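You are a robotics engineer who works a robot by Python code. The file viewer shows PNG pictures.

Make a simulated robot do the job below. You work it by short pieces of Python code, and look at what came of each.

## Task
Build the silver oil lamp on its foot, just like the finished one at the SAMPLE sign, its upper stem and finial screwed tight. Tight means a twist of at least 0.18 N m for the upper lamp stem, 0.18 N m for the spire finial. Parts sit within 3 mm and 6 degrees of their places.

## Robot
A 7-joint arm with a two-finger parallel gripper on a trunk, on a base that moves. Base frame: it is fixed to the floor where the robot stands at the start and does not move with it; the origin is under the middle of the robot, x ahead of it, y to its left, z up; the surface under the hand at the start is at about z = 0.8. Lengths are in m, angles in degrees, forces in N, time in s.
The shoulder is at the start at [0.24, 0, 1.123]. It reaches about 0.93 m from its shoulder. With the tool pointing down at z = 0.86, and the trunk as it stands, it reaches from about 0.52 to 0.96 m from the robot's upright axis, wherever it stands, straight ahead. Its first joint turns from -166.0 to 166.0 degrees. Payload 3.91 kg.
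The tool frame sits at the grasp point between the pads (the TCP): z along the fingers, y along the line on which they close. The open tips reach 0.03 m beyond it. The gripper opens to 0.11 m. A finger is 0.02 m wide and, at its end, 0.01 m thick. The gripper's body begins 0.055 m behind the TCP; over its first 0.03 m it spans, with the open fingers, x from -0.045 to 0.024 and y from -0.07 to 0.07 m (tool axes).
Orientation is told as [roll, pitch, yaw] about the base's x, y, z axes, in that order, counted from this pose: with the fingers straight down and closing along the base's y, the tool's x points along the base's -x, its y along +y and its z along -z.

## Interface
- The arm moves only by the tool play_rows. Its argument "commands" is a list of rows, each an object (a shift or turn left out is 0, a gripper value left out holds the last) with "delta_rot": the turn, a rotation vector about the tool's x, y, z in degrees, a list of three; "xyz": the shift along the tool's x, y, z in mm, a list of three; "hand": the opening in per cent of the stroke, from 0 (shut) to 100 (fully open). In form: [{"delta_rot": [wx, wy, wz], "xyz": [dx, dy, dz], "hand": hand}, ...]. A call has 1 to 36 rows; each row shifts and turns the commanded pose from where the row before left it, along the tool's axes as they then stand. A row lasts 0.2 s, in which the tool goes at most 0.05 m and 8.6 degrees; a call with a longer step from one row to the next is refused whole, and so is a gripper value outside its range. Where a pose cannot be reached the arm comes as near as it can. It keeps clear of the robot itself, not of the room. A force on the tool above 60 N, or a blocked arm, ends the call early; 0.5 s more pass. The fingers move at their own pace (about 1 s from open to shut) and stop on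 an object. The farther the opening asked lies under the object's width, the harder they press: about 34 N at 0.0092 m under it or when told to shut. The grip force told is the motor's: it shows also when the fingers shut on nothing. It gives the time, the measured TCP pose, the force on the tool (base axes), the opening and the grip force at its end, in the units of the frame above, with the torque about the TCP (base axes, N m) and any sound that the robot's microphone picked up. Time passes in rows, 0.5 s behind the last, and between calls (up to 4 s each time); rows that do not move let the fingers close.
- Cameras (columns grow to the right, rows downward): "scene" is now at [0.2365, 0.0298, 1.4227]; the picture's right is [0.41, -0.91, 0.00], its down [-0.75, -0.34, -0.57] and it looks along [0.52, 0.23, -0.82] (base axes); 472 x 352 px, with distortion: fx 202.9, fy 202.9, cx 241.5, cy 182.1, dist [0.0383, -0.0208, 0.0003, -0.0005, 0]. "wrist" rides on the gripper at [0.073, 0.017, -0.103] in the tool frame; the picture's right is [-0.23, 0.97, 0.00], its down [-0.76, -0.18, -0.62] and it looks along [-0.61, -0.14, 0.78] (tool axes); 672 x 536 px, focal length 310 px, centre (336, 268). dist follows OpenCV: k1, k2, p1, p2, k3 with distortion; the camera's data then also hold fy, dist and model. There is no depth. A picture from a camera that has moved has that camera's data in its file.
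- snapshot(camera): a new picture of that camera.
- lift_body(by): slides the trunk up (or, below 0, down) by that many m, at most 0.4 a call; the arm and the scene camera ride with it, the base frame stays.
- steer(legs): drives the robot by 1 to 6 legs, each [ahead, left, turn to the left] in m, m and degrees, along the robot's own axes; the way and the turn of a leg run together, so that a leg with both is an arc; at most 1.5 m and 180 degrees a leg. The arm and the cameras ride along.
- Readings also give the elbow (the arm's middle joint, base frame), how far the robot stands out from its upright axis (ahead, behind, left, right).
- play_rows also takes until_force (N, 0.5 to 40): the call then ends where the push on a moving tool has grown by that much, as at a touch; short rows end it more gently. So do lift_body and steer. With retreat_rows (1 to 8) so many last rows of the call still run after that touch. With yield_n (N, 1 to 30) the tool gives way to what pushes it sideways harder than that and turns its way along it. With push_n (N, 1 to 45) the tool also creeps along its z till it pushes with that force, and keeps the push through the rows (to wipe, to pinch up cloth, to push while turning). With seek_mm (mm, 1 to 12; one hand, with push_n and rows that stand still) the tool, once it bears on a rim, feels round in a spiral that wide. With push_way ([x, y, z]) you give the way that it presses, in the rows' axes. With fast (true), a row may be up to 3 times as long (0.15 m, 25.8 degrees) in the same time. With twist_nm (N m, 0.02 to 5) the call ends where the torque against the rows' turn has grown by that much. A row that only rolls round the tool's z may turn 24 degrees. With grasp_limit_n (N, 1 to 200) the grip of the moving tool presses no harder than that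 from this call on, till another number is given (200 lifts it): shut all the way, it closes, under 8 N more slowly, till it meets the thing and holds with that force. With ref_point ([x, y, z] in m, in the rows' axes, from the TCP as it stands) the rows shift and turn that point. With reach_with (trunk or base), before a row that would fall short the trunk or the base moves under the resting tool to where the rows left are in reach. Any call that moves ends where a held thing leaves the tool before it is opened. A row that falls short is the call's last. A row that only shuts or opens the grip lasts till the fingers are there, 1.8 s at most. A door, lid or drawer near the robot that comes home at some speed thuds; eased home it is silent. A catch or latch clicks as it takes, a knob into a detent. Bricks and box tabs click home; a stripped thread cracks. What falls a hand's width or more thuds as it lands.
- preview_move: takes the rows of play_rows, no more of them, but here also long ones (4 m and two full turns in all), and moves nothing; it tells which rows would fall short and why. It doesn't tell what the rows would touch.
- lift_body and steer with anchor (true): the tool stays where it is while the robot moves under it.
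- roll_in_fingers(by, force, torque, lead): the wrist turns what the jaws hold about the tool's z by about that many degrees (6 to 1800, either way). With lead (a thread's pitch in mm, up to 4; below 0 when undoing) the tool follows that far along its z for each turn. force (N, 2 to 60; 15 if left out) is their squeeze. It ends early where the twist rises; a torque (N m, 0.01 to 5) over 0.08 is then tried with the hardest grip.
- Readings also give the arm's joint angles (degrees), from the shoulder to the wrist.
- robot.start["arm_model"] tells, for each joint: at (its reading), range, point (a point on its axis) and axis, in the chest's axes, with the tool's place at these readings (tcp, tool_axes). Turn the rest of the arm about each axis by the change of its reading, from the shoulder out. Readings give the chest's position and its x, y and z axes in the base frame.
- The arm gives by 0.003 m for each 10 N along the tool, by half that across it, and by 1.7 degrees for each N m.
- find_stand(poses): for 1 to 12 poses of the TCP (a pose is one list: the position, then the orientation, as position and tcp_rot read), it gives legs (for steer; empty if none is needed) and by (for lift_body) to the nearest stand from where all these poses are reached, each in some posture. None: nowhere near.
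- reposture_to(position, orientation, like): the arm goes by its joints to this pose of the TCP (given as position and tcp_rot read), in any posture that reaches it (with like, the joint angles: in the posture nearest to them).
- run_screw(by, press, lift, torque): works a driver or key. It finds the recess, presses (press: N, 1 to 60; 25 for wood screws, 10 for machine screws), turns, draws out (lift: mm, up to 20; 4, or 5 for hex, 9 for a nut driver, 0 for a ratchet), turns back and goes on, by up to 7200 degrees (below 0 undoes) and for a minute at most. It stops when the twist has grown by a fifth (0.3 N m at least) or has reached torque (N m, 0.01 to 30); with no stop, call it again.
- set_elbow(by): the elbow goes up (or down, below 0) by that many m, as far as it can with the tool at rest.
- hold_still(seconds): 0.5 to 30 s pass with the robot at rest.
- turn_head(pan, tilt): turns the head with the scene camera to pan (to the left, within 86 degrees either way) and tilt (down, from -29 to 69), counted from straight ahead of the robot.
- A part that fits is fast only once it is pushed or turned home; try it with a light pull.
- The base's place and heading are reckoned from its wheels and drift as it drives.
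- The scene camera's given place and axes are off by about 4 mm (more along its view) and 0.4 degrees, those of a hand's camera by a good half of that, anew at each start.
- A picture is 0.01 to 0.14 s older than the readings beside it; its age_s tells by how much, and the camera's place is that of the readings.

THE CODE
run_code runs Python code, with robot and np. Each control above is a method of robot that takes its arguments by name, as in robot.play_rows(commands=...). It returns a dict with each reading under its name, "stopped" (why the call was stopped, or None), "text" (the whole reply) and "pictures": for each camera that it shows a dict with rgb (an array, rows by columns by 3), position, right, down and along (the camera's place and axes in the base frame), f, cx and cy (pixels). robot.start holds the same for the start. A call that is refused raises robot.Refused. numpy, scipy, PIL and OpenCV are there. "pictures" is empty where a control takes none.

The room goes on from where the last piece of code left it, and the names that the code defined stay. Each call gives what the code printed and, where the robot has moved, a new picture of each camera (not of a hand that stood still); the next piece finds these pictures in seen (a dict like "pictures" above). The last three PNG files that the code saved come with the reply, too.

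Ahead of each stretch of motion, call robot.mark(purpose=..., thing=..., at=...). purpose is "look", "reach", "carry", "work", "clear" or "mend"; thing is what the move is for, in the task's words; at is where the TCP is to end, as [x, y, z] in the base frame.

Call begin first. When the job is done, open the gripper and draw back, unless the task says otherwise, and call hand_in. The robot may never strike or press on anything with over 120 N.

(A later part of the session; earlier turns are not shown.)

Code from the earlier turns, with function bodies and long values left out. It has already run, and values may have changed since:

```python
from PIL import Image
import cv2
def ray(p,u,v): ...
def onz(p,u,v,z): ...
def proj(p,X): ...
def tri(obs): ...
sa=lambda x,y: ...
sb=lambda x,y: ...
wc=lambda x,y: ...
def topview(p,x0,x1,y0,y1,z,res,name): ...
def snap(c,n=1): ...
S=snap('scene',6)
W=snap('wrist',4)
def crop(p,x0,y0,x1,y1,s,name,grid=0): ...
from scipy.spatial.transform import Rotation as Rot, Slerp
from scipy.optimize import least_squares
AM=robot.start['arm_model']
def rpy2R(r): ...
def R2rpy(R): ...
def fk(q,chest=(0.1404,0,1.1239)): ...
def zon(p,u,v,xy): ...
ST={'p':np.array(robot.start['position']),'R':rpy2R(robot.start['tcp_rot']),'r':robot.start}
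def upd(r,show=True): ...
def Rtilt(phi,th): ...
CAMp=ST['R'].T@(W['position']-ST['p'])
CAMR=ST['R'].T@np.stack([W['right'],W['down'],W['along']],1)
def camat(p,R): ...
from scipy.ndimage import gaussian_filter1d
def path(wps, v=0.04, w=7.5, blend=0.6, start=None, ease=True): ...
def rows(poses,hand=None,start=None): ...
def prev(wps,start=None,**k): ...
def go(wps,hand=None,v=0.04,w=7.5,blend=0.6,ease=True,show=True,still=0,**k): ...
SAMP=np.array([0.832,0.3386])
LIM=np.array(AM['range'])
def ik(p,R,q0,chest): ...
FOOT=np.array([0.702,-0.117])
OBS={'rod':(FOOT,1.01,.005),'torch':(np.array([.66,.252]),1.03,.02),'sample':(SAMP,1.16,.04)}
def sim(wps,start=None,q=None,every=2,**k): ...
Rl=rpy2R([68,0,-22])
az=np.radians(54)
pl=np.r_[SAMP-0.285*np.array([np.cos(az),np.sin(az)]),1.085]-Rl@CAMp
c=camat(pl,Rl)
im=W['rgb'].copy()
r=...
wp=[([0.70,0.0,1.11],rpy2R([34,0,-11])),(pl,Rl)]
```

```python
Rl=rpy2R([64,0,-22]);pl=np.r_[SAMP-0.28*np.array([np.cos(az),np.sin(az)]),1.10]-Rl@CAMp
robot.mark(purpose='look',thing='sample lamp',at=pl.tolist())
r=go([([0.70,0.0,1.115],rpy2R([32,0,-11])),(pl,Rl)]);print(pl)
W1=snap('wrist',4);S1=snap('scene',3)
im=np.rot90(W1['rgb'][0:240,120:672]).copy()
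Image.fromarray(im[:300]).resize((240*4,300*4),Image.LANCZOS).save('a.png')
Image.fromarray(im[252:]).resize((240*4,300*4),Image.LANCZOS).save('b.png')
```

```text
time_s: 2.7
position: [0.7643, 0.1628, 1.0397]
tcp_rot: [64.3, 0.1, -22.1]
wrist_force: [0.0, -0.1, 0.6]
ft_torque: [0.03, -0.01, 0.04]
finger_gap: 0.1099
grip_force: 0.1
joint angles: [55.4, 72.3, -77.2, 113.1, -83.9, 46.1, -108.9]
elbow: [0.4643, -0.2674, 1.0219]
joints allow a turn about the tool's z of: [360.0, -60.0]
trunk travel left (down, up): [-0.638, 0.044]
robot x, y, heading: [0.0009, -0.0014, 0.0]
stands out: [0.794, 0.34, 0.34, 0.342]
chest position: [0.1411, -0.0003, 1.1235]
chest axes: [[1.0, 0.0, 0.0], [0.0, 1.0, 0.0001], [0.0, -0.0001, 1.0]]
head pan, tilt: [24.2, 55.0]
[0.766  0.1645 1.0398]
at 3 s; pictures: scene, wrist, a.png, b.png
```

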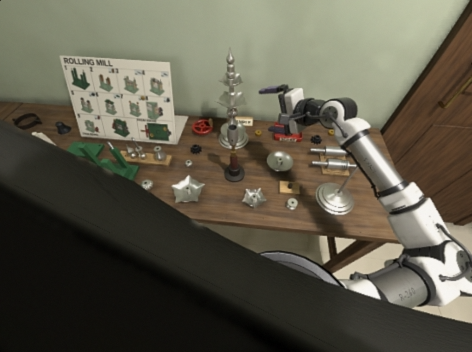

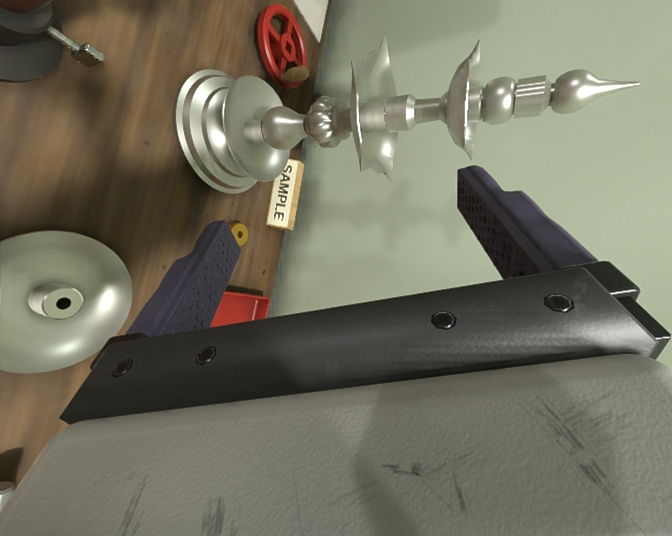

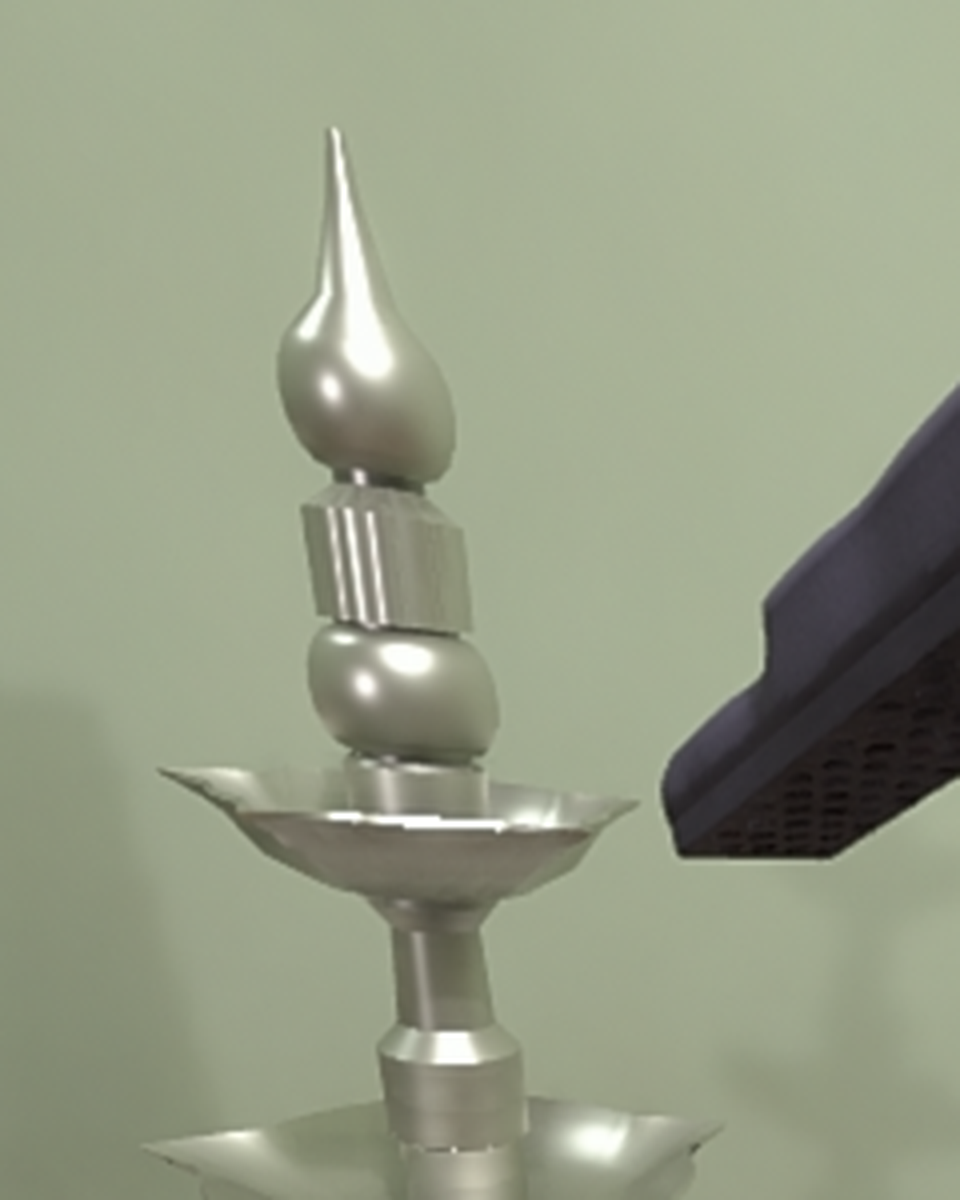

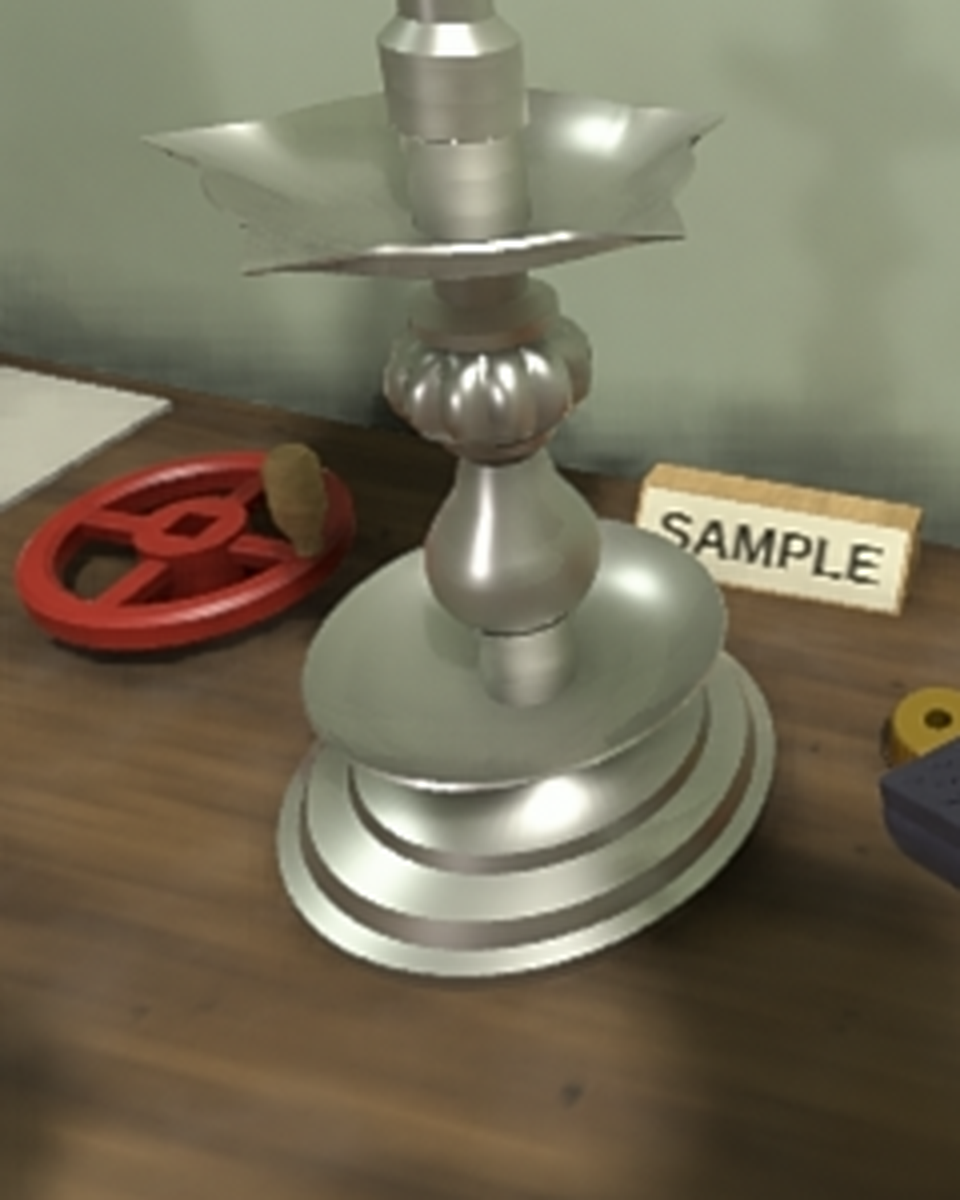

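```python
tip,e=tri([(W1,639.5,83),(S,229.3,46)]);print('tip',tip,e)
ball,e=tri([(W1,574,91),(S,229.8,58.7)]);print('ball',ball,e)
print('knop',tri([(W1,325,122),(S,231.8,111.8)]))
def sideview(p,xy,z0,z1,hw,res,name):
    d=np.array(xy)-p['position'][:2];d/=np.linalg.norm(d);rt=np.array([d[1],-d[0],0])
    zs=np.arange(z1,z0,-res);ss=np.arange(-hw,hw,res);Z,A=np.meshgrid(zs,ss,indexing='ij')
    X=np.r_[xy,0]+A[...,None]*rt+Z[...,None]*np.array([0,0,1.]);uv=proj(p,X).astype(np.float32)
    im=cv2.remap(p['rgb'],uv[...,0],uv[...,1],cv2.INTER_CUBIC)
    for z in np.arange(np.ceil(z0*100)/100,z1,.01):
        r=int(round((z1-z)/res));cv2.line(im,(0,r),(25,r),(0,255,255),1);cv2.line(im,(im.shape[1]//2-2,r),(im.shape[1]//2+2,r),(255,0,0),1);cv2.putText(im,'%.2f'%z,(28,r+4),0,.4,(255,255,0))
    for s in np.arange(-np.floor(hw*100)/100,hw,.01):
        c=int(round((s+hw)/res));cv2.line(im,(c,0),(c,10),(0,255,255),1)
    if name:Image.fromarray(im).save(name)
    return im
sideview(W1,ball[:2],.76,1.17,.08,.0003,'a.png');
crop(W1,0,215,150,390,6,'b.png',10);crop(W1,330,20,500,200,6,'c.png',10);
```

```text
tip [0.8312 0.3353 1.1599] [0.0, 0.0]
ball [0.8295 0.3342 1.1271] [0.7, 0.7]
knop (array([0.8317, 0.3375, 0.9371]), [0.1, 0.1])
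at 3 s; pictures: a.png, b.png, c.png
```

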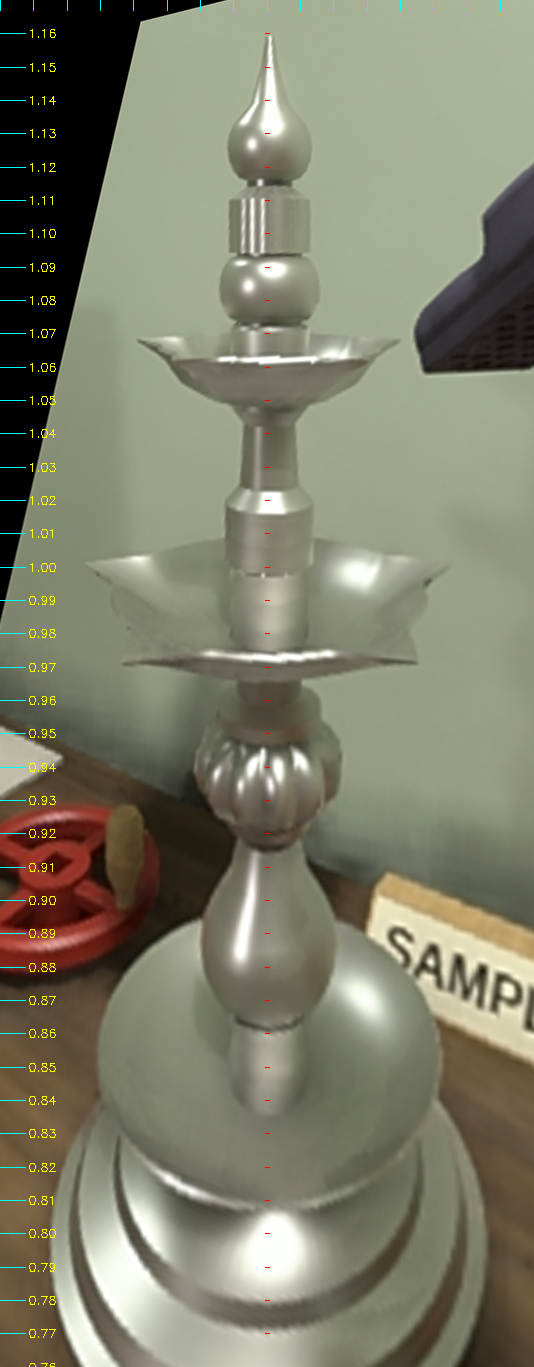

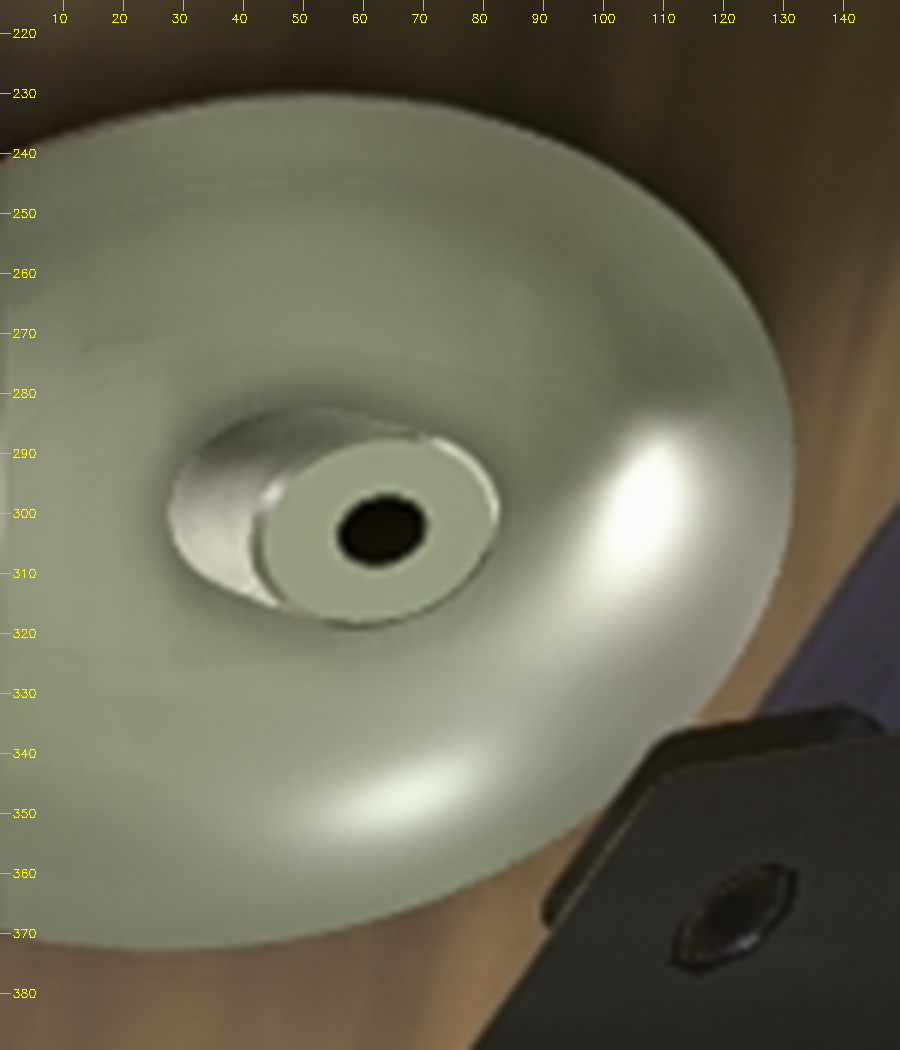

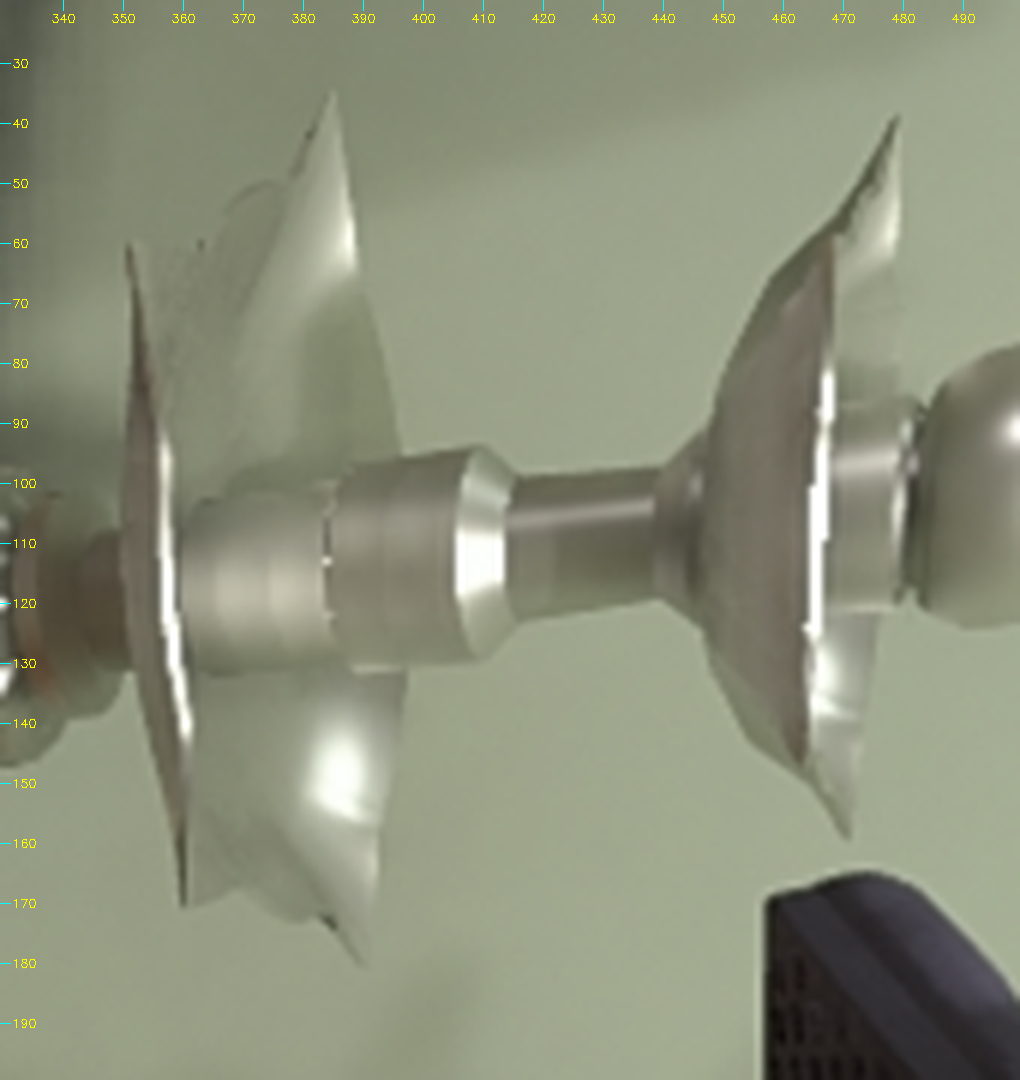

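```python
SAMP=np.array([0.831,0.336])
def spouts(p,uvs,xy,z0):
    def f(x):
        o=[]
        for u in uvs:
            P=onz(p,*u,x[2])[:2]-xy;a=np.arctan2(P[1],P[0]);k=np.round((a-x[0])/np.radians(72));a=x[0]+k*np.radians(72)
            o+=list(proj(p,np.r_[xy+x[1]*np.array([np.cos(a),np.sin(a)]),x[2]])-u)
        return o
    s=least_squares(f,[np.radians(54),.05,z0]);return np.degrees(s.x[0]),s.x[1:],s.fun
print(spouts(W1,[(385,34.5),(351,60),(360,171),(390.5,181)],SAMP,.99))
print(spouts(W1,[(479.3,38.5),(468,58),(463.5,147),(471,160)],SAMP,1.066))
def blob(p,u,v,r,dark=True,frac=.5):
    g=p['rgb'].astype(float).mean(2);u0,v0=int(round(u)),int(round(v));a=g[v0-r:v0+r+1,u0-r:u0+r+1]
    s=8;a=cv2.resize(a,None,fx=s,fy=s,interpolation=cv2.INTER_CUBIC)
    if not dark:a=255-a
    cy,cx=int((v-v0+r+.5)*s),int((u-u0+r+.5)*s);lo=a[cy,cx];hi=np.percentile(a,75);m=(a<lo+frac*(hi-lo)).astype(np.uint8)
    n,l=cv2.connectedComponents(m);m=(l==l[cy,cx]).astype(np.uint8);c=max(cv2.findContours(m,cv2.RETR_EXTERNAL,cv2.CHAIN_APPROX_NONE)[0],key=len)
    (x,y),(A,B),an=cv2.fitEllipse(c);return (x+.5)/s-.5+u0-r,(y+.5)/s-.5+v0-r,A/s,B/s
b0=blob(W,529.2,171.6,5);b1=blob(W1,63,303,12);b2=blob(S,279.8,158.7,2);print(b0,b1,b2)
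print(tri([(W,*b0[:2]),(W1,*b1[:2])]),tri([(S,*b2[:2]),(W1,*b1[:2])]),tri([(W,*b0[:2]),(W1,*b1[:2]),(S,*b2[:2])]))
B=tri([(W,*b0[:2]),(W1,*b1[:2])])[0]
for uv in[(82.5,300),(42,305),(63,287),(61,319),(70.5,302),(56,304),(63,297),(63,309)]:print(np.linalg.norm(onz(W1,*uv,B[2])-onz(W1,*b1[:2],B[2])).round(4),end=' ')
for z in (.81,.815,.82): print(z,[np.linalg.norm(onz(W1,*uv,z)[:2]-onz(W1,*b1[:2],B[2])[:2]).round(4) for uv in[(131.5,292),(52,230),(27,372.5),(0,238.5)]])
print(zon(W1,28,300,B[:2]+.0115*(W1['position']-B)[:2]/np.linalg.norm((W1['position']-B)[:2])))
crop(W,300,85,410,240,8,'a.png',10);
sideview(S,FOOT,.76,1.03,.08,.0003,'b.png');
```

```text
(np.float64(53.97846517400748), array([0.0624, 0.9933]), array([-0.4518, -0.3914, -0.0774, -0.3008,  0.1395, -0.4579,  0.2285, -0.4628]))
(np.float64(53.77660037643743), array([0.0442, 1.0663]), array([-0.2834, -0.7994,  0.2188, -0.2521, -0.2065, -0.5563, -0.0733, -0.832 ]))
(529.446159362793, 172.0248155593872, 4.336060047149658, 6.946493625640869) (63.1594123840332, 302.98573780059814, 11.331174850463867, 14.84103775024414) (279.8456666469574, 158.71771502494812, 1.6204273700714111, 2.054694890975952)
(array([0.785 , 0.1111, 0.8185]), [0.4, 0.4]) (array([0.7844, 0.1108, 0.8213]), [0.3, 0.3]) (array([0.7845, 0.1107, 0.8204]), [0.8, 0.4, 0.6])
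0.0119 0.0119 0.0119 0.0119 0.0044 0.0042 0.0045 0.0045 0.81 [np.float64(0.0523), np.float64(0.053), np.float64(0.0524), np.float64(0.0545)]
0.815 [np.float64(0.0496), np.float64(0.0533), np.float64(0.0512), np.float64(0.0554)]
0.82 [np.float64(0.047), np.float64(0.0536), np.float64(0.05), np.float64(0.0564)]
(np.float64(0.8000186617478777), array(-0.006))
at 3 s; pictures: a.png, b.png
```

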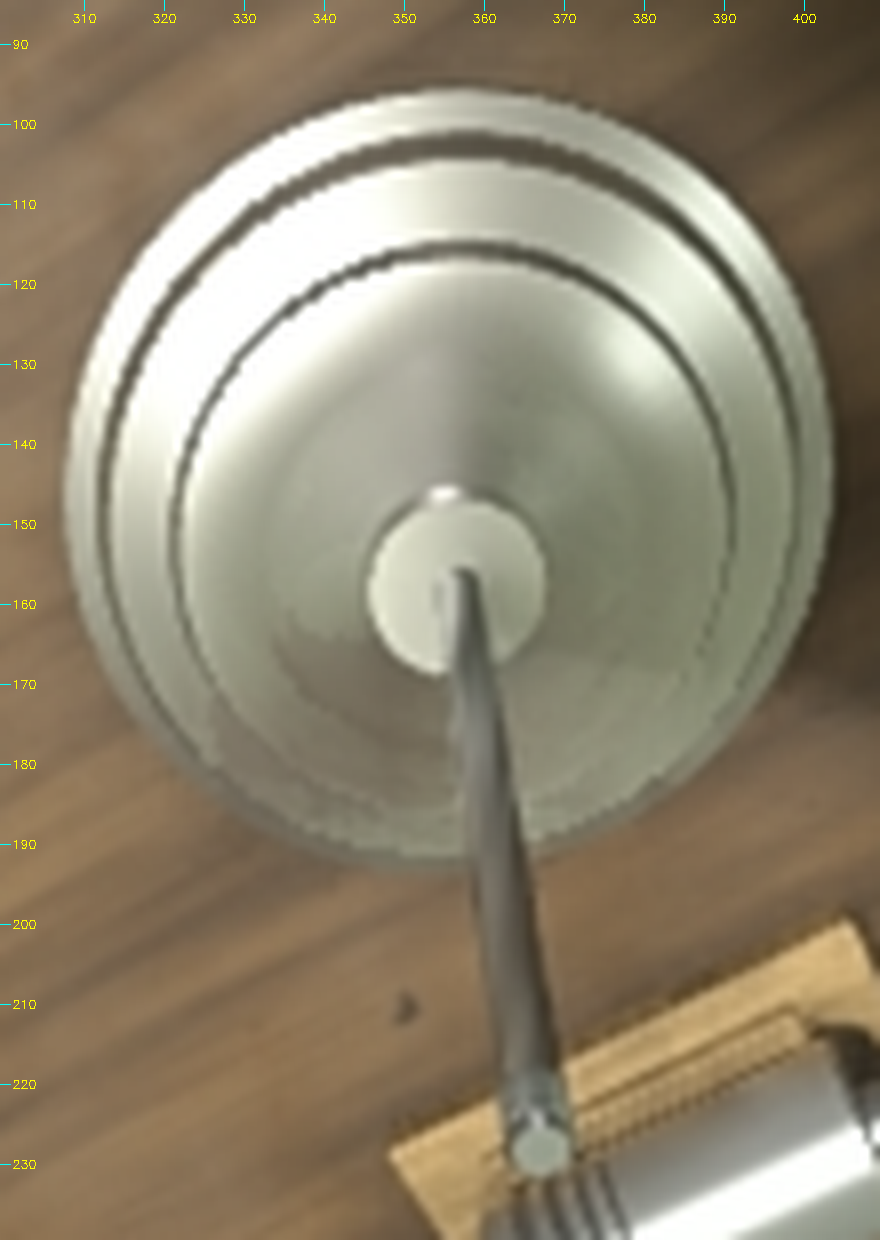

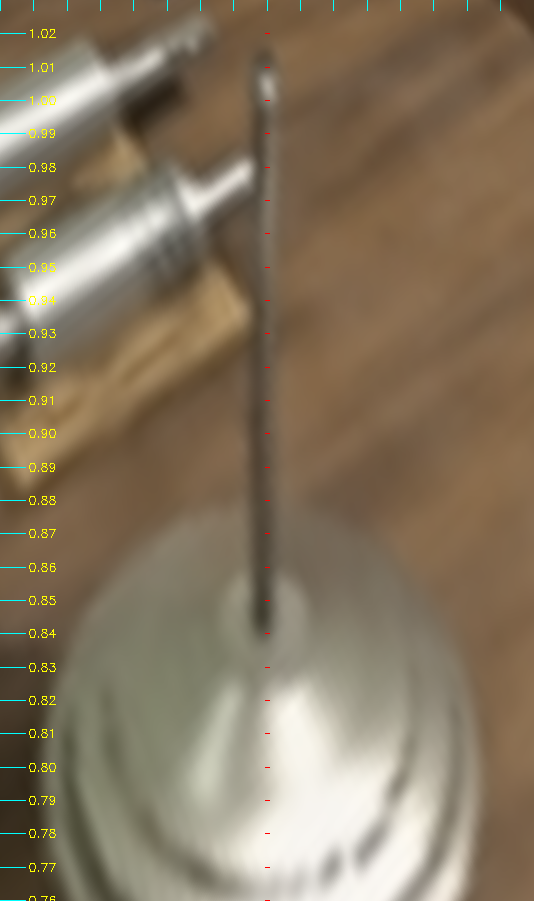

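```python
CT=camat(np.zeros(3),np.eye(3))
def ony(u,v,y):
    o,d=ray(CT,u,v);return o+d*(y-o[1])/d[1]
print([ony(*uv,.055) for uv in[(457.3,169.5),(457.3,206),(503,277),(510,262)]])
print([ony(*uv,-.055) for uv in[(226,221),(241,251),(210,327)]])
print('bolt',tri([(W,480.5,103),(S,290,184.5)]))
print('valve',[onz(W1,100,60,z) for z in(.82,.85,.88)],[onz(W1,50,32,z) for z in(.82,.85,.88)])
crop(S1,205,115,265,195,12,'a.png',10);crop(W1,0,0,140,100,6,'b.png',10);crop(S1,250,75,380,160,8,'c.png',10);
```

```text
[array([0.0127, 0.055 , 0.0239]), array([-0.0044,  0.055 ,  0.0234]), array([-0.0049,  0.055 , -0.0256]), array([ 0.0039,  0.055 , -0.0286])]
[array([ 0.008 , -0.055 ,  0.0327]), array([-0.0105, -0.055 ,  0.0321]), array([-0.0106, -0.055 , -0.0205])]
bolt (array([0.6786, 0.0387, 0.8252]), [0.6, 0.6])
valve [array([0.7124, 0.2782, 0.82  ]), array([0.7072, 0.2602, 0.85  ]), array([0.7021, 0.2423, 0.88  ])] [array([0.6862, 0.2657, 0.82  ]), array([0.6839, 0.2491, 0.85  ]), array([0.6816, 0.2325, 0.88  ])]
at 3 s; pictures: a.png, b.png, c.png
```

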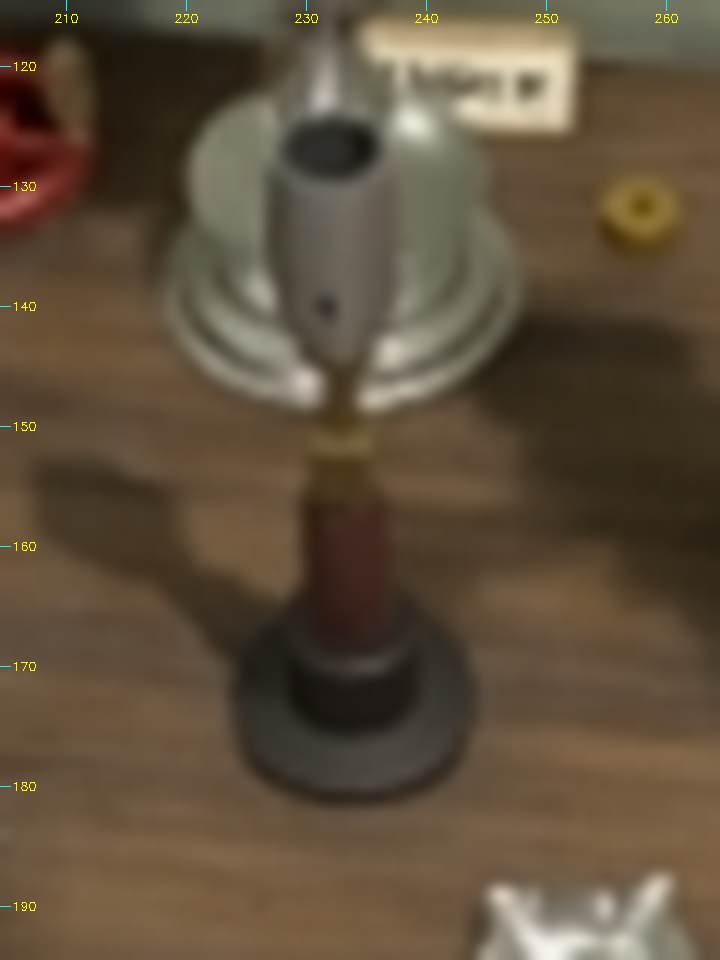

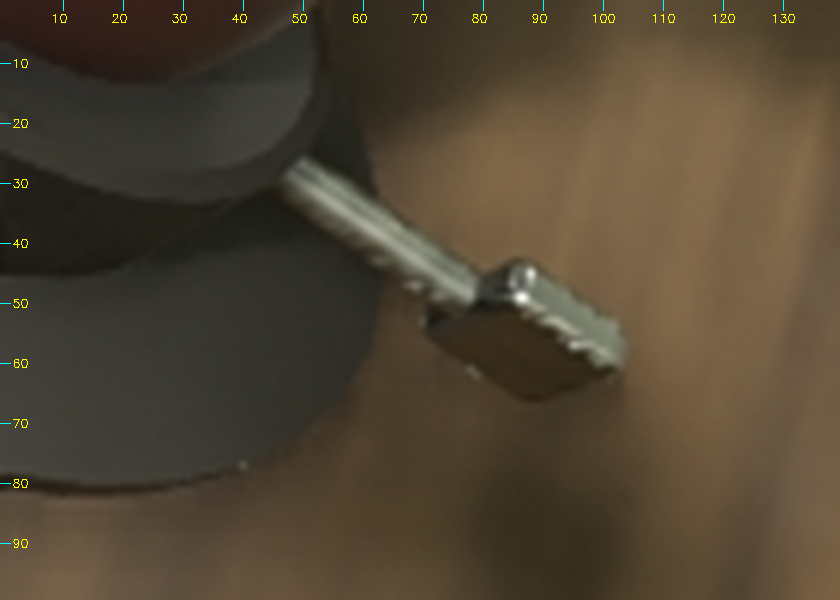

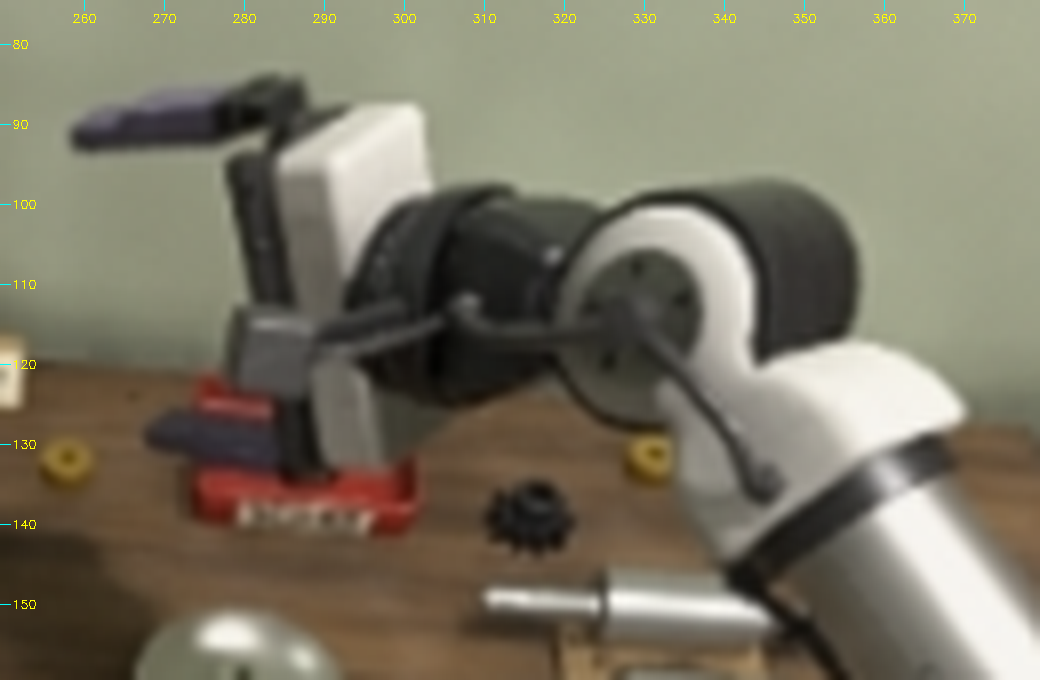

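```python
BOWL=np.array([0.7845,0.1108]);CORN=np.array([-0.009,0,0.028])
Rg=Rtilt(8,47);pg=np.r_[BOWL,0.806]-Rg@CORN
pre=pg+[-0.005,0,0.05]
mid=Slerp([0,1],Rot.from_matrix([ST['R'],Rg]))(.6).as_matrix()
wp=[([0.77,0.12,0.99],mid),(pre,Rg)]
sim(wp);prev(wp);
```

```text
0 [0.764 0.161 1.038] [  56.   72.  -78.  114.  -86.   45. -105.] e0.0 elb [ 0.46 -0.27  1.02] {'rod': 0.056, 'torch': 0.102, 'sample': 0.094}
2 [0.765 0.154 1.03 ] [ 59.  70. -80. 118. -96.  41. -86.] e0.0 elb [ 0.45 -0.27  1.01] {'rod': 0.056, 'torch': 0.102, 'sample': 0.106}
4 [0.766 0.146 1.021] [  60.   65.  -80.  122. -111.   42.  -65.] e0.0 elb [ 0.43 -0.27  0.98] {'rod': 0.061, 'torch': 0.097, 'sample': 0.124}
6 [0.768 0.139 1.012] [  61.   58.  -79.  125. -125.   48.  -47.] e0.0 elb [ 0.42 -0.25  0.94] {'rod': 0.072, 'torch': 0.093, 'sample': 0.141}
8 [0.769 0.131 1.003] [  60.   52.  -77.  127. -136.   56.  -31.] e0.0 elb [ 0.42 -0.23  0.91] {'rod': 0.086, 'torch': 0.092, 'sample': 0.145}
10 [0.77  0.123 0.994] [  57.   47.  -75.  129. -145.   64.  -18.] e0.0 elb [ 0.41 -0.21  0.89] {'rod': 0.099, 'torch': 0.09, 'sample': 0.142}
12 [0.769 0.118 0.973] [  55.   42.  -74.  130. -153.   71.   -5.] e0.0 elb [ 0.41 -0.18  0.86] {'rod': 0.113, 'torch': 0.083, 'sample': 0.138}
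14 [0.768 0.115 0.944] [  53.   37.  -74.  129. -161.   78.    6.] e0.0 elb [ 0.4  -0.16  0.84] {'rod': 0.123, 'torch': 0.069, 'sample': 0.133}
16 [0.767 0.112 0.915] [  52.   39.  -78.  127. -164.   82.   23.] e0.0 elb [ 0.41 -0.16  0.85] {'rod': 0.124, 'torch': 0.059, 'sample': 0.129}
18 [0.766 0.109 0.887] [  52.   42.  -81.  125. -164.   85.   39.] e0.0 elb [ 0.42 -0.17  0.86] {'rod': 0.126, 'torch': 0.053, 'sample': 0.127}
19 [0.765 0.109 0.882] [  51.   42.  -81.  124. -164.   86.   41.] e0.0 elb [ 0.42 -0.17  0.86] {'rod': 0.127, 'torch': 0.053, 'sample': 0.127}
20 every row is in reach
at 3 s; pictures: scene, wrist
```

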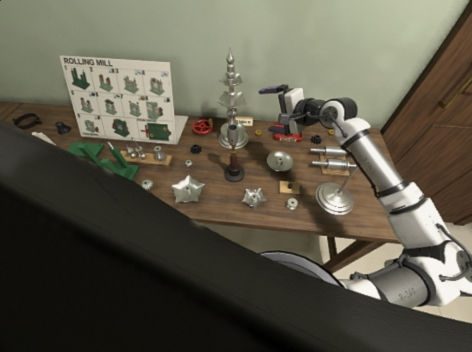

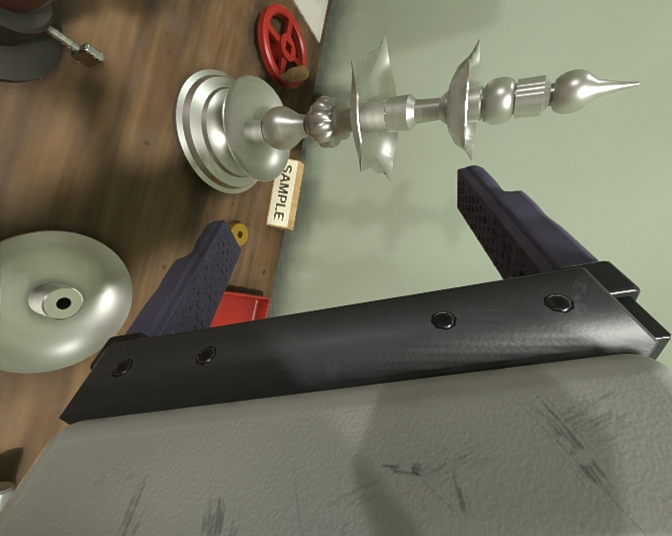

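```python
def ikz(p,R,ez,q0,chest=None):
    chest=np.array(ST['r']['chest position']) if chest is None else chest
    def f(q):
        a,B,J=fk(q,chest);return np.r_[(a-p)*1000,Rot.from_matrix(B@R.T).as_rotvec(degrees=True)*3,(J[3][2]-ez)*100,(q-q0)*0.001]
    s=least_squares(f,np.clip(q0,LIM[:,0]+.01,LIM[:,1]-.01),bounds=(LIM[:,0],LIM[:,1]),max_nfev=80);return s.x,np.linalg.norm(s.fun[:6]),fk(s.x,chest)[2][3]
def clear(q,ch):
    p,R,J=fk(q,ch)
    sp=[(J[3]+(J[5]-J[3])*t,.06) for t in np.linspace(0,1,10)]+[(p-R[:,2]*d,.05) for d in(.12,.16)]+[(p+R@CAMp,.028)]+[(p+R@np.array([-.01,y,-.085]),.035) for y in(-.05,0,.05)]+[(p+R@np.array([0,y,z]),.012) for y in(-.06,0,.06) for z in(-.03,.02)]
    return {n:float(round(min(np.hypot(np.linalg.norm(c[:2]-o[0]),max(0,c[2]-o[1]))-r-o[2] for c,r in sp),3)) for n,o in OBS.items()}
def simj(q1,n=8):
    q0=np.array(ST['r']['joint angles']);ch=np.array(ST['r']['chest position'])
    for t in np.linspace(0,1,n+1):
        q=q0+(q1-q0)*t;p,R,J=fk(q,ch);print(p.round(3),R[:,2].round(2),J[3].round(2),clear(q,ch))
pre=pg+[-0.005,0,0.09]
q=np.array([51,42,-81,124,-164,86,41.])
for ez in(.9,1.0,1.05,1.1,1.15,1.2,1.25,1.3):
    q,e,el=ikz(pre,Rg,ez,q);print(q.round(0),round(e,2),el.round(3))
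    if ez==1.15:qq=q
simj(qq)
```

```text
[  49.   51.  -79.  126. -157.   89.   47.] 0.0 [ 0.452 -0.191  0.9  ]
[  51.   70.  -90.  126. -149.   80.   64.] 0.0 [ 0.481 -0.241  1.   ]
[  51.   79.  -95.  126. -146.   76.   72.] 0.0 [ 0.491 -0.251  1.05 ]
[  50.   87.  -99.  126. -144.   71.   79.] 0.0 [ 0.5   -0.252  1.1  ]
[  48.   95. -103.  126. -142.   66.   86.] 0.0 [ 0.506 -0.245  1.15 ]
[  46.  104. -108.  126. -141.   60.   94.] 0.0 [ 0.511 -0.229  1.2  ]
[  42.  113. -114.  126. -141.   54.  103.] 0.0 [ 0.513 -0.203  1.25 ]
[  36.  122. -122.  126. -142.   47.  114.] 0.0 [ 0.512 -0.163  1.3  ]
[0.766 0.164 1.039] [ 0.34  0.84 -0.43] [ 0.47 -0.27  1.02] {'rod': 0.054, 'torch': 0.101, 'sample': 0.091}
[0.76  0.168 1.01 ] [ 0.35  0.76 -0.55] [ 0.47 -0.26  1.04] {'rod': 0.06, 'torch': 0.088, 'sample': 0.086}
[0.756 0.167 0.984] [ 0.37  0.67 -0.64] [ 0.48 -0.26  1.05] {'rod': 0.068, 'torch': 0.07, 'sample': 0.093}
[0.754 0.162 0.961] [ 0.41  0.57 -0.72] [ 0.48 -0.26  1.07] {'rod': 0.075, 'torch': 0.061, 'sample': 0.112}
[0.754 0.153 0.944] [ 0.46  0.46 -0.76] [ 0.49 -0.26  1.09] {'rod': 0.083, 'torch': 0.06, 'sample': 0.137}
[0.756 0.143 0.931] [ 0.52  0.35 -0.78] [ 0.5  -0.26  1.1 ] {'rod': 0.089, 'torch': 0.061, 'sample': 0.139}
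[0.759 0.131 0.923] [ 0.58  0.26 -0.77] [ 0.5  -0.25  1.12] {'rod': 0.095, 'torch': 0.058, 'sample': 0.135}
[0.762 0.12  0.92 ] [ 0.65  0.17 -0.74] [ 0.5  -0.25  1.13] {'rod': 0.101, 'torch': 0.052, 'sample': 0.128}
[0.765 0.109 0.922] [ 0.72  0.1  -0.68] [ 0.51 -0.24  1.15] {'rod': 0.107, 'torch': 0.053, 'sample': 0.127}
at 3 s; pictures: none, as the robot has not moved
```

```python
robot.mark(purpose='reach',thing='drip bowl',at=pg.tolist())
r=upd(robot.reposture_to(position=pre.tolist(),orientation=R2rpy(Rg).tolist(),like=qq.tolist()));print(pre,R2rpy(Rg))
def wsnap(n=3):
    p=snap('wrist',n);A=np.stack([p['right'],p['down'],p['along']],1);U,_,Vt=np.linalg.svd(A@CAMR.T);p['R']=U@Vt;p['p']=p['position']-p['R']@CAMp;return p
for p in(W,W1):
    A=np.stack([p['right'],p['down'],p['along']],1);U,_,Vt=np.linalg.svd(A@CAMR.T);p['R']=U@Vt;p['p']=p['position']-p['R']@CAMp
W2=wsnap();print(W2['p'],R2rpy(W2['R']),W1['p'],CAMp)
```

```text
time_s: 7.1
position: [0.7656, 0.1093, 0.9217]
tcp_rot: [0.3, 46.8, -171.8]
wrist_force: [-0.3, 0.3, -0.1]
ft_torque: [-0.02, -0.02, -0.02]
finger_gap: 0.1099
grip_force: 0.0
joint angles: [48.6, 92.7, -101.7, 125.5, -142.4, 67.3, 83.7]
elbow: [0.5046, -0.2461, 1.1332]
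trunk travel left (down, up): [-0.638, 0.044]
robot x, y, heading: [0.0009, -0.0014, 0.0]
stands out: [0.802, 0.34, 0.34, 0.34]
chest position: [0.1408, -0.0001, 1.1237]
chest axes: [[1.0, 0.0, 0.0003], [0.0, 1.0, -0.0001], [-0.0003, 0.0001, 1.0]]
head pan, tilt: [24.2, 55.0]
[0.7653 0.1088 0.9217] [   0.   47. -172.]
[0.7682 0.1081 0.9225] [   0.3847   47.0736 -171.6355] [0.7633 0.1641 1.0389] [ 0.0718  0.0166 -0.1033]
at 7 s; pictures: scene, wrist
```

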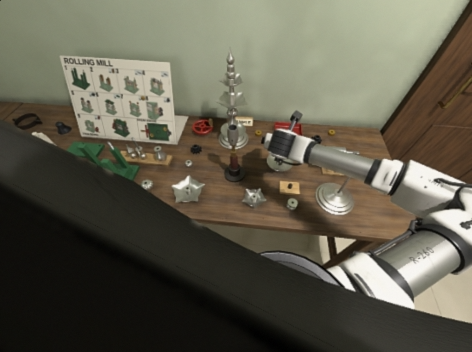

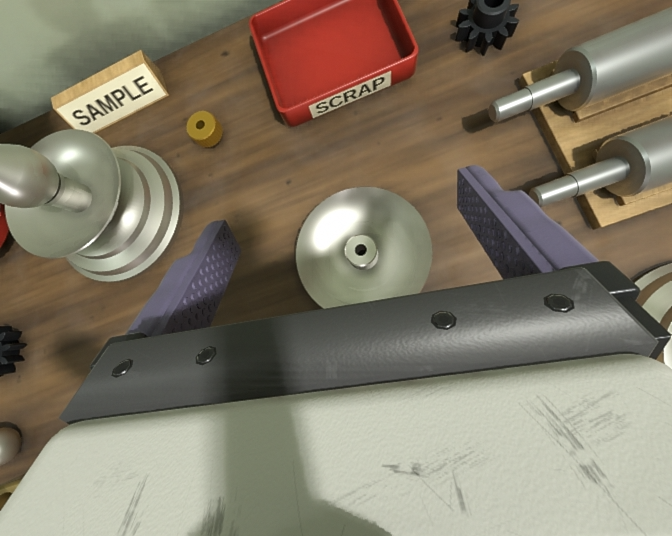

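```python
def camR(p): return np.stack([p['right'],p['down'],p['along']],1)
print(CAMR.T)
crop(W2,205,205,265,275,12,'a.png',10);crop(W2,445,155,505,225,12,'b.png',10)
b3=blob(W2,361,250,10);print(b3)
print(tri([(W,*b0[:2]),(W1,*b1[:2]),(W2,*b3[:2])]),onz(W2,*b3[:2],.82))
print(fk(ST['r']['joint angles'],np.array(ST['r']['chest position']))[0],R2rpy(fk(ST['r']['joint angles'])[1]))
print(W2['position'],Rg.T@(W2['position']-pre),(Rg.T@camR(W2)).T, S['position'],S1['position'],seen['scene']['position'],S['along'],S1['along'],seen['scene']['along'])
```

```text
[[-0.2289  0.9734 -0.0004]
 [-0.7605 -0.1791 -0.6242]
 [-0.6077 -0.1426  0.7813]]
(360.42022037506104, 249.48669338226318, 11.106650352478027, 11.603625297546387)
(array([0.7868, 0.1098, 0.8174]), [2.5, 1.5, 3.9]) [0.7888 0.1066 0.82  ]
[0.7663 0.109  0.9215] [   0.2767   46.9497 -171.7672]
[0.744  0.0885 1.0455] [ 0.0742  0.0171 -0.1019] [[-0.2247  0.9744 -0.0021]
 [-0.7621 -0.1771 -0.6228]
 [-0.6073 -0.1384  0.7823]] [0.2365 0.0298 1.4227] [0.2364 0.0297 1.4234] [0.2361 0.0299 1.4236] [ 0.5231  0.2346 -0.8193] [ 0.5231  0.2347 -0.8193] [ 0.5233  0.2346 -0.8192]
at 7 s; pictures: a.png, b.png
```

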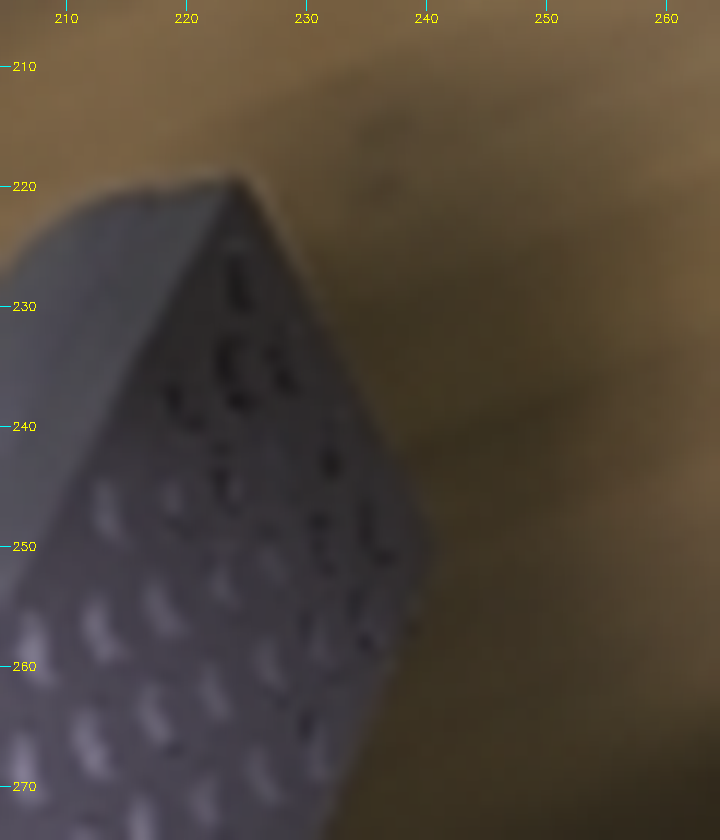

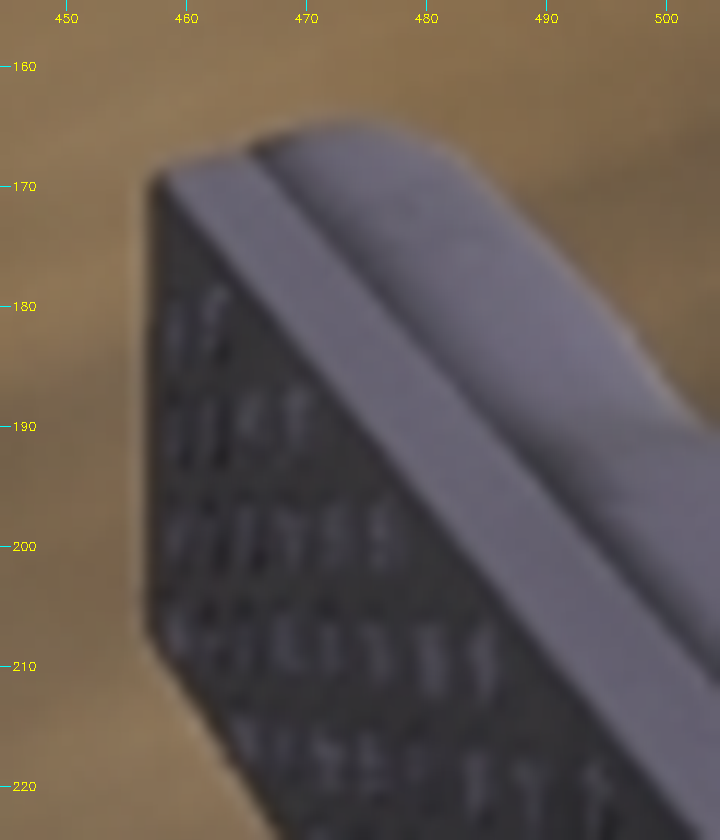

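```python
W['rd']=robot.start;W2['rd']=ST['r']
W1['rd']={'position':[0.7643,0.1628,1.0397],'tcp_rot':[64.3,0.1,-22.1],'joint angles':[55.4,72.3,-77.2,113.1,-83.9,46.1,-108.9],'chest position':[0.1411,-0.0003,1.1235]}
CH=np.array([0.1407,-0.0001,1.1237]);CAMp0=np.array([0.0728,0.017,-0.103]);CAMR0=CAMR.copy()
def fuse(p,show=False):
    r=p['rd'];a,A,_=fk(r['joint angles'],CH);Bm=rpy2R(r['tcp_rot']);C=Rot.from_matrix(camR(p)@CAMR0.T).as_matrix()
    R=Rot.from_matrix([A,Bm,C]).mean(weights=[1.5,1,1]).as_matrix();c=p['position']-C@CAMp0
    if show:print('fk',a,R2rpy(A).round(2),'rd',r['position'],r['tcp_rot'],'cam',c,R2rpy(C).round(2))
    p['p']=(2*a+np.array(r['position'])+c)/4;p['R']=R
for p in(W,W1,W2):fuse(p,True)
MOUNT=np.zeros(6);SM=np.zeros(6)
def wc_(p,m=None,d=np.zeros(6)):
    m=MOUNT if m is None else m
    R=Rot.from_rotvec(np.radians(d[3:])).as_matrix()@p['R'];A=R@Rot.from_rotvec(np.radians(m[3:])).as_matrix()@CAMR0
    return dict(position=p['p']+d[:3]/1000+R@(CAMp0+m[:3]/1000),right=A[:,0],down=A[:,1],along=A[:,2],f=W['f'],cx=W['cx']-.5,cy=W['cy']-.5,rgb=p.get('rgb'))
def sc_(p,m=None):
    m=SM if m is None else m;A=camR(p)@Rot.from_rotvec(np.radians(m[3:])).as_matrix();q=dict(p);q.update(position=p['position']+camR(p)@m[:3]/1000,right=A[:,0],down=A[:,1],along=A[:,2]);return q
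T0={'p':np.zeros(3),'R':np.eye(3)}
VIEWS={'W':W,'W1':W1,'W2':W2}
print(blob(W,609.7,223.7,3),blob(W1,240,234.5,4),blob(W2,200,124.5,5),blob(S,258,131.4,2))
PTS={'bowl':[('W',*b0[:2],.3),('W1',*b1[:2],.3),('W2',*b3[:2],.3),('S',*b2[:2],.3)],
 'brass':[('W',*blob(W,609.7,223.7,3)[:2],.4),('W1',*blob(W1,240,234.5,4)[:2],.4),('W2',*blob(W2,200,124.5,5)[:2],.4),('S',258,131.4,.4)],
 'tip':[('W1',639.5,83,1),('S',229.3,46,.7)],
 'spool':[('W',*blob(W,458.3,44.3,7)[:2],.3),('S',*blob(S,292.3,202,2)[:2],.3)],
 'rodtop':[('W',367,228.4,.4),('S',363,158.3,.7)],'rodbase':[('W',356.6,157.8,.4),('S',338,191.6,.6)]}
FING=[((1,1),457,168.7),((-1,1),456.8,207),((1,-1),224.3,219),((-1,-1),240.8,249.5)]
def bundle(show=True):
    global MOUNT,SM,XP,DV
    vn=list(VIEWS);pn=list(PTS)
    x0=np.r_[MOUNT,SM,9,30,np.zeros(6*len(vn)),np.concatenate([tri([(sc_(S) if o[0]=='S' else wc_(VIEWS[o[0]]),o[1],o[2]) for o in PTS[n]])[0]*1000 for n in pn])]
    def f(x):
        m,sm,fw,fz=x[:6],x[6:12],x[12],x[13];D=x[14:14+6*len(vn)].reshape(-1,6);X=dict(zip(pn,x[14+6*len(vn):].reshape(-1,3)/1000))
        cams={n:wc_(VIEWS[n],m,D[i]) for i,n in enumerate(vn)};cams['S']=sc_(S,sm)
        o=[m/[2,2,2,.25,.25,.25],sm/[4,4,6,.4,.4,.4],[(fw-9.3)/1,(fz-30)/1.5],(D/[.5,.5,.5,.08,.08,.08]).ravel()]
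        ct=wc_(T0,m)
        for (a,b),u,v in FING:o.append((proj(ct,[a*fw/1000,b*.055,fz/1000])-[u,v])/.7)
        o.append((X['rodtop']-X['rodbase'])[:2]*1000/.1)
        for n in pn:
            for c,u,v,s in PTS[n]:o.append((proj(cams[c],X[n])-[u,v])/s)
        return np.concatenate(o)
    s=least_squares(f,x0,loss='soft_l1',f_scale=2);x=s.x;MOUNT,SM=x[:6],x[6:12];DV=dict(zip(vn,x[14:14+6*len(vn)].reshape(-1,6)));XP=dict(zip(pn,x[14+6*len(vn):].reshape(-1,3)/1000))
    if show:print('cost',s.cost,len(s.fun)-len(x),'mount',MOUNT.round(2),'scene',SM.round(2),x[12:14]);print({k:v.round(2) for k,v in DV.items()});print(XP)
bundle()
```

```text
fk [ 0.6371 -0.1279  1.1332] [-0.03 -0.04  0.04] rd [0.6361, -0.1284, 1.1321] [0.0, 0.0, 0.0] cam [ 0.6371 -0.1288  1.1324] [-0.  0. -0.]
fk [0.7652 0.1637 1.0387] [ 64.32   0.14 -21.95] rd [0.7643, 0.1628, 1.0397] [64.3, 0.1, -22.1] cam [0.7641 0.1633 1.0387] [ 64.23   0.03 -21.92]
fk [0.7662 0.109  0.9215] [   0.28   46.95 -171.77] rd [0.7656, 0.1093, 0.9217] [0.3, 46.8, -171.8] cam [0.7673 0.1084 0.922 ] [   0.38   47.07 -171.64]
(609.6980090141296, 223.7375190258026, 3.2240142822265625, 6.727355003356934) (239.64279317855835, 234.05418920516968, 4.784907817840576, 6.915797233581543) (199.81508541107178, 124.30341005325317, 7.953986644744873, 9.598918914794922) (258.03086256980896, 131.5236895084381, 1.521808385848999, 1.674667477607727)
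cost 3.155932578145948 24 mount [-1.95 -1.77 -0.27  0.15  0.06 -0.02] scene [ 0.27 -0.9  -1.21 -0.06  0.09  0.05] [ 9.4742 29.4769]
{'W': array([-0.05,  0.1 ,  0.03,  0.02, -0.01,  0.03]), 'W1': array([-0.21, -0.19, -0.17, -0.02,  0.03, -0.  ]), 'W2': array([ 0.26,  0.09,  0.12,  0.01, -0.02, -0.02])}
{'bowl': array([0.7854, 0.1087, 0.8208]), 'brass': array([0.9065, 0.2481, 0.813 ]), 'tip': array([0.8353, 0.3359, 1.1589]), 'spool': array([0.6161, 0.0108, 0.8224]), 'rodtop': array([ 0.706 , -0.1189,  1.0104]), 'rodbase': array([ 0.706 , -0.1189,  0.8388])}
at 7 s; pictures: none, as the robot has not moved
```

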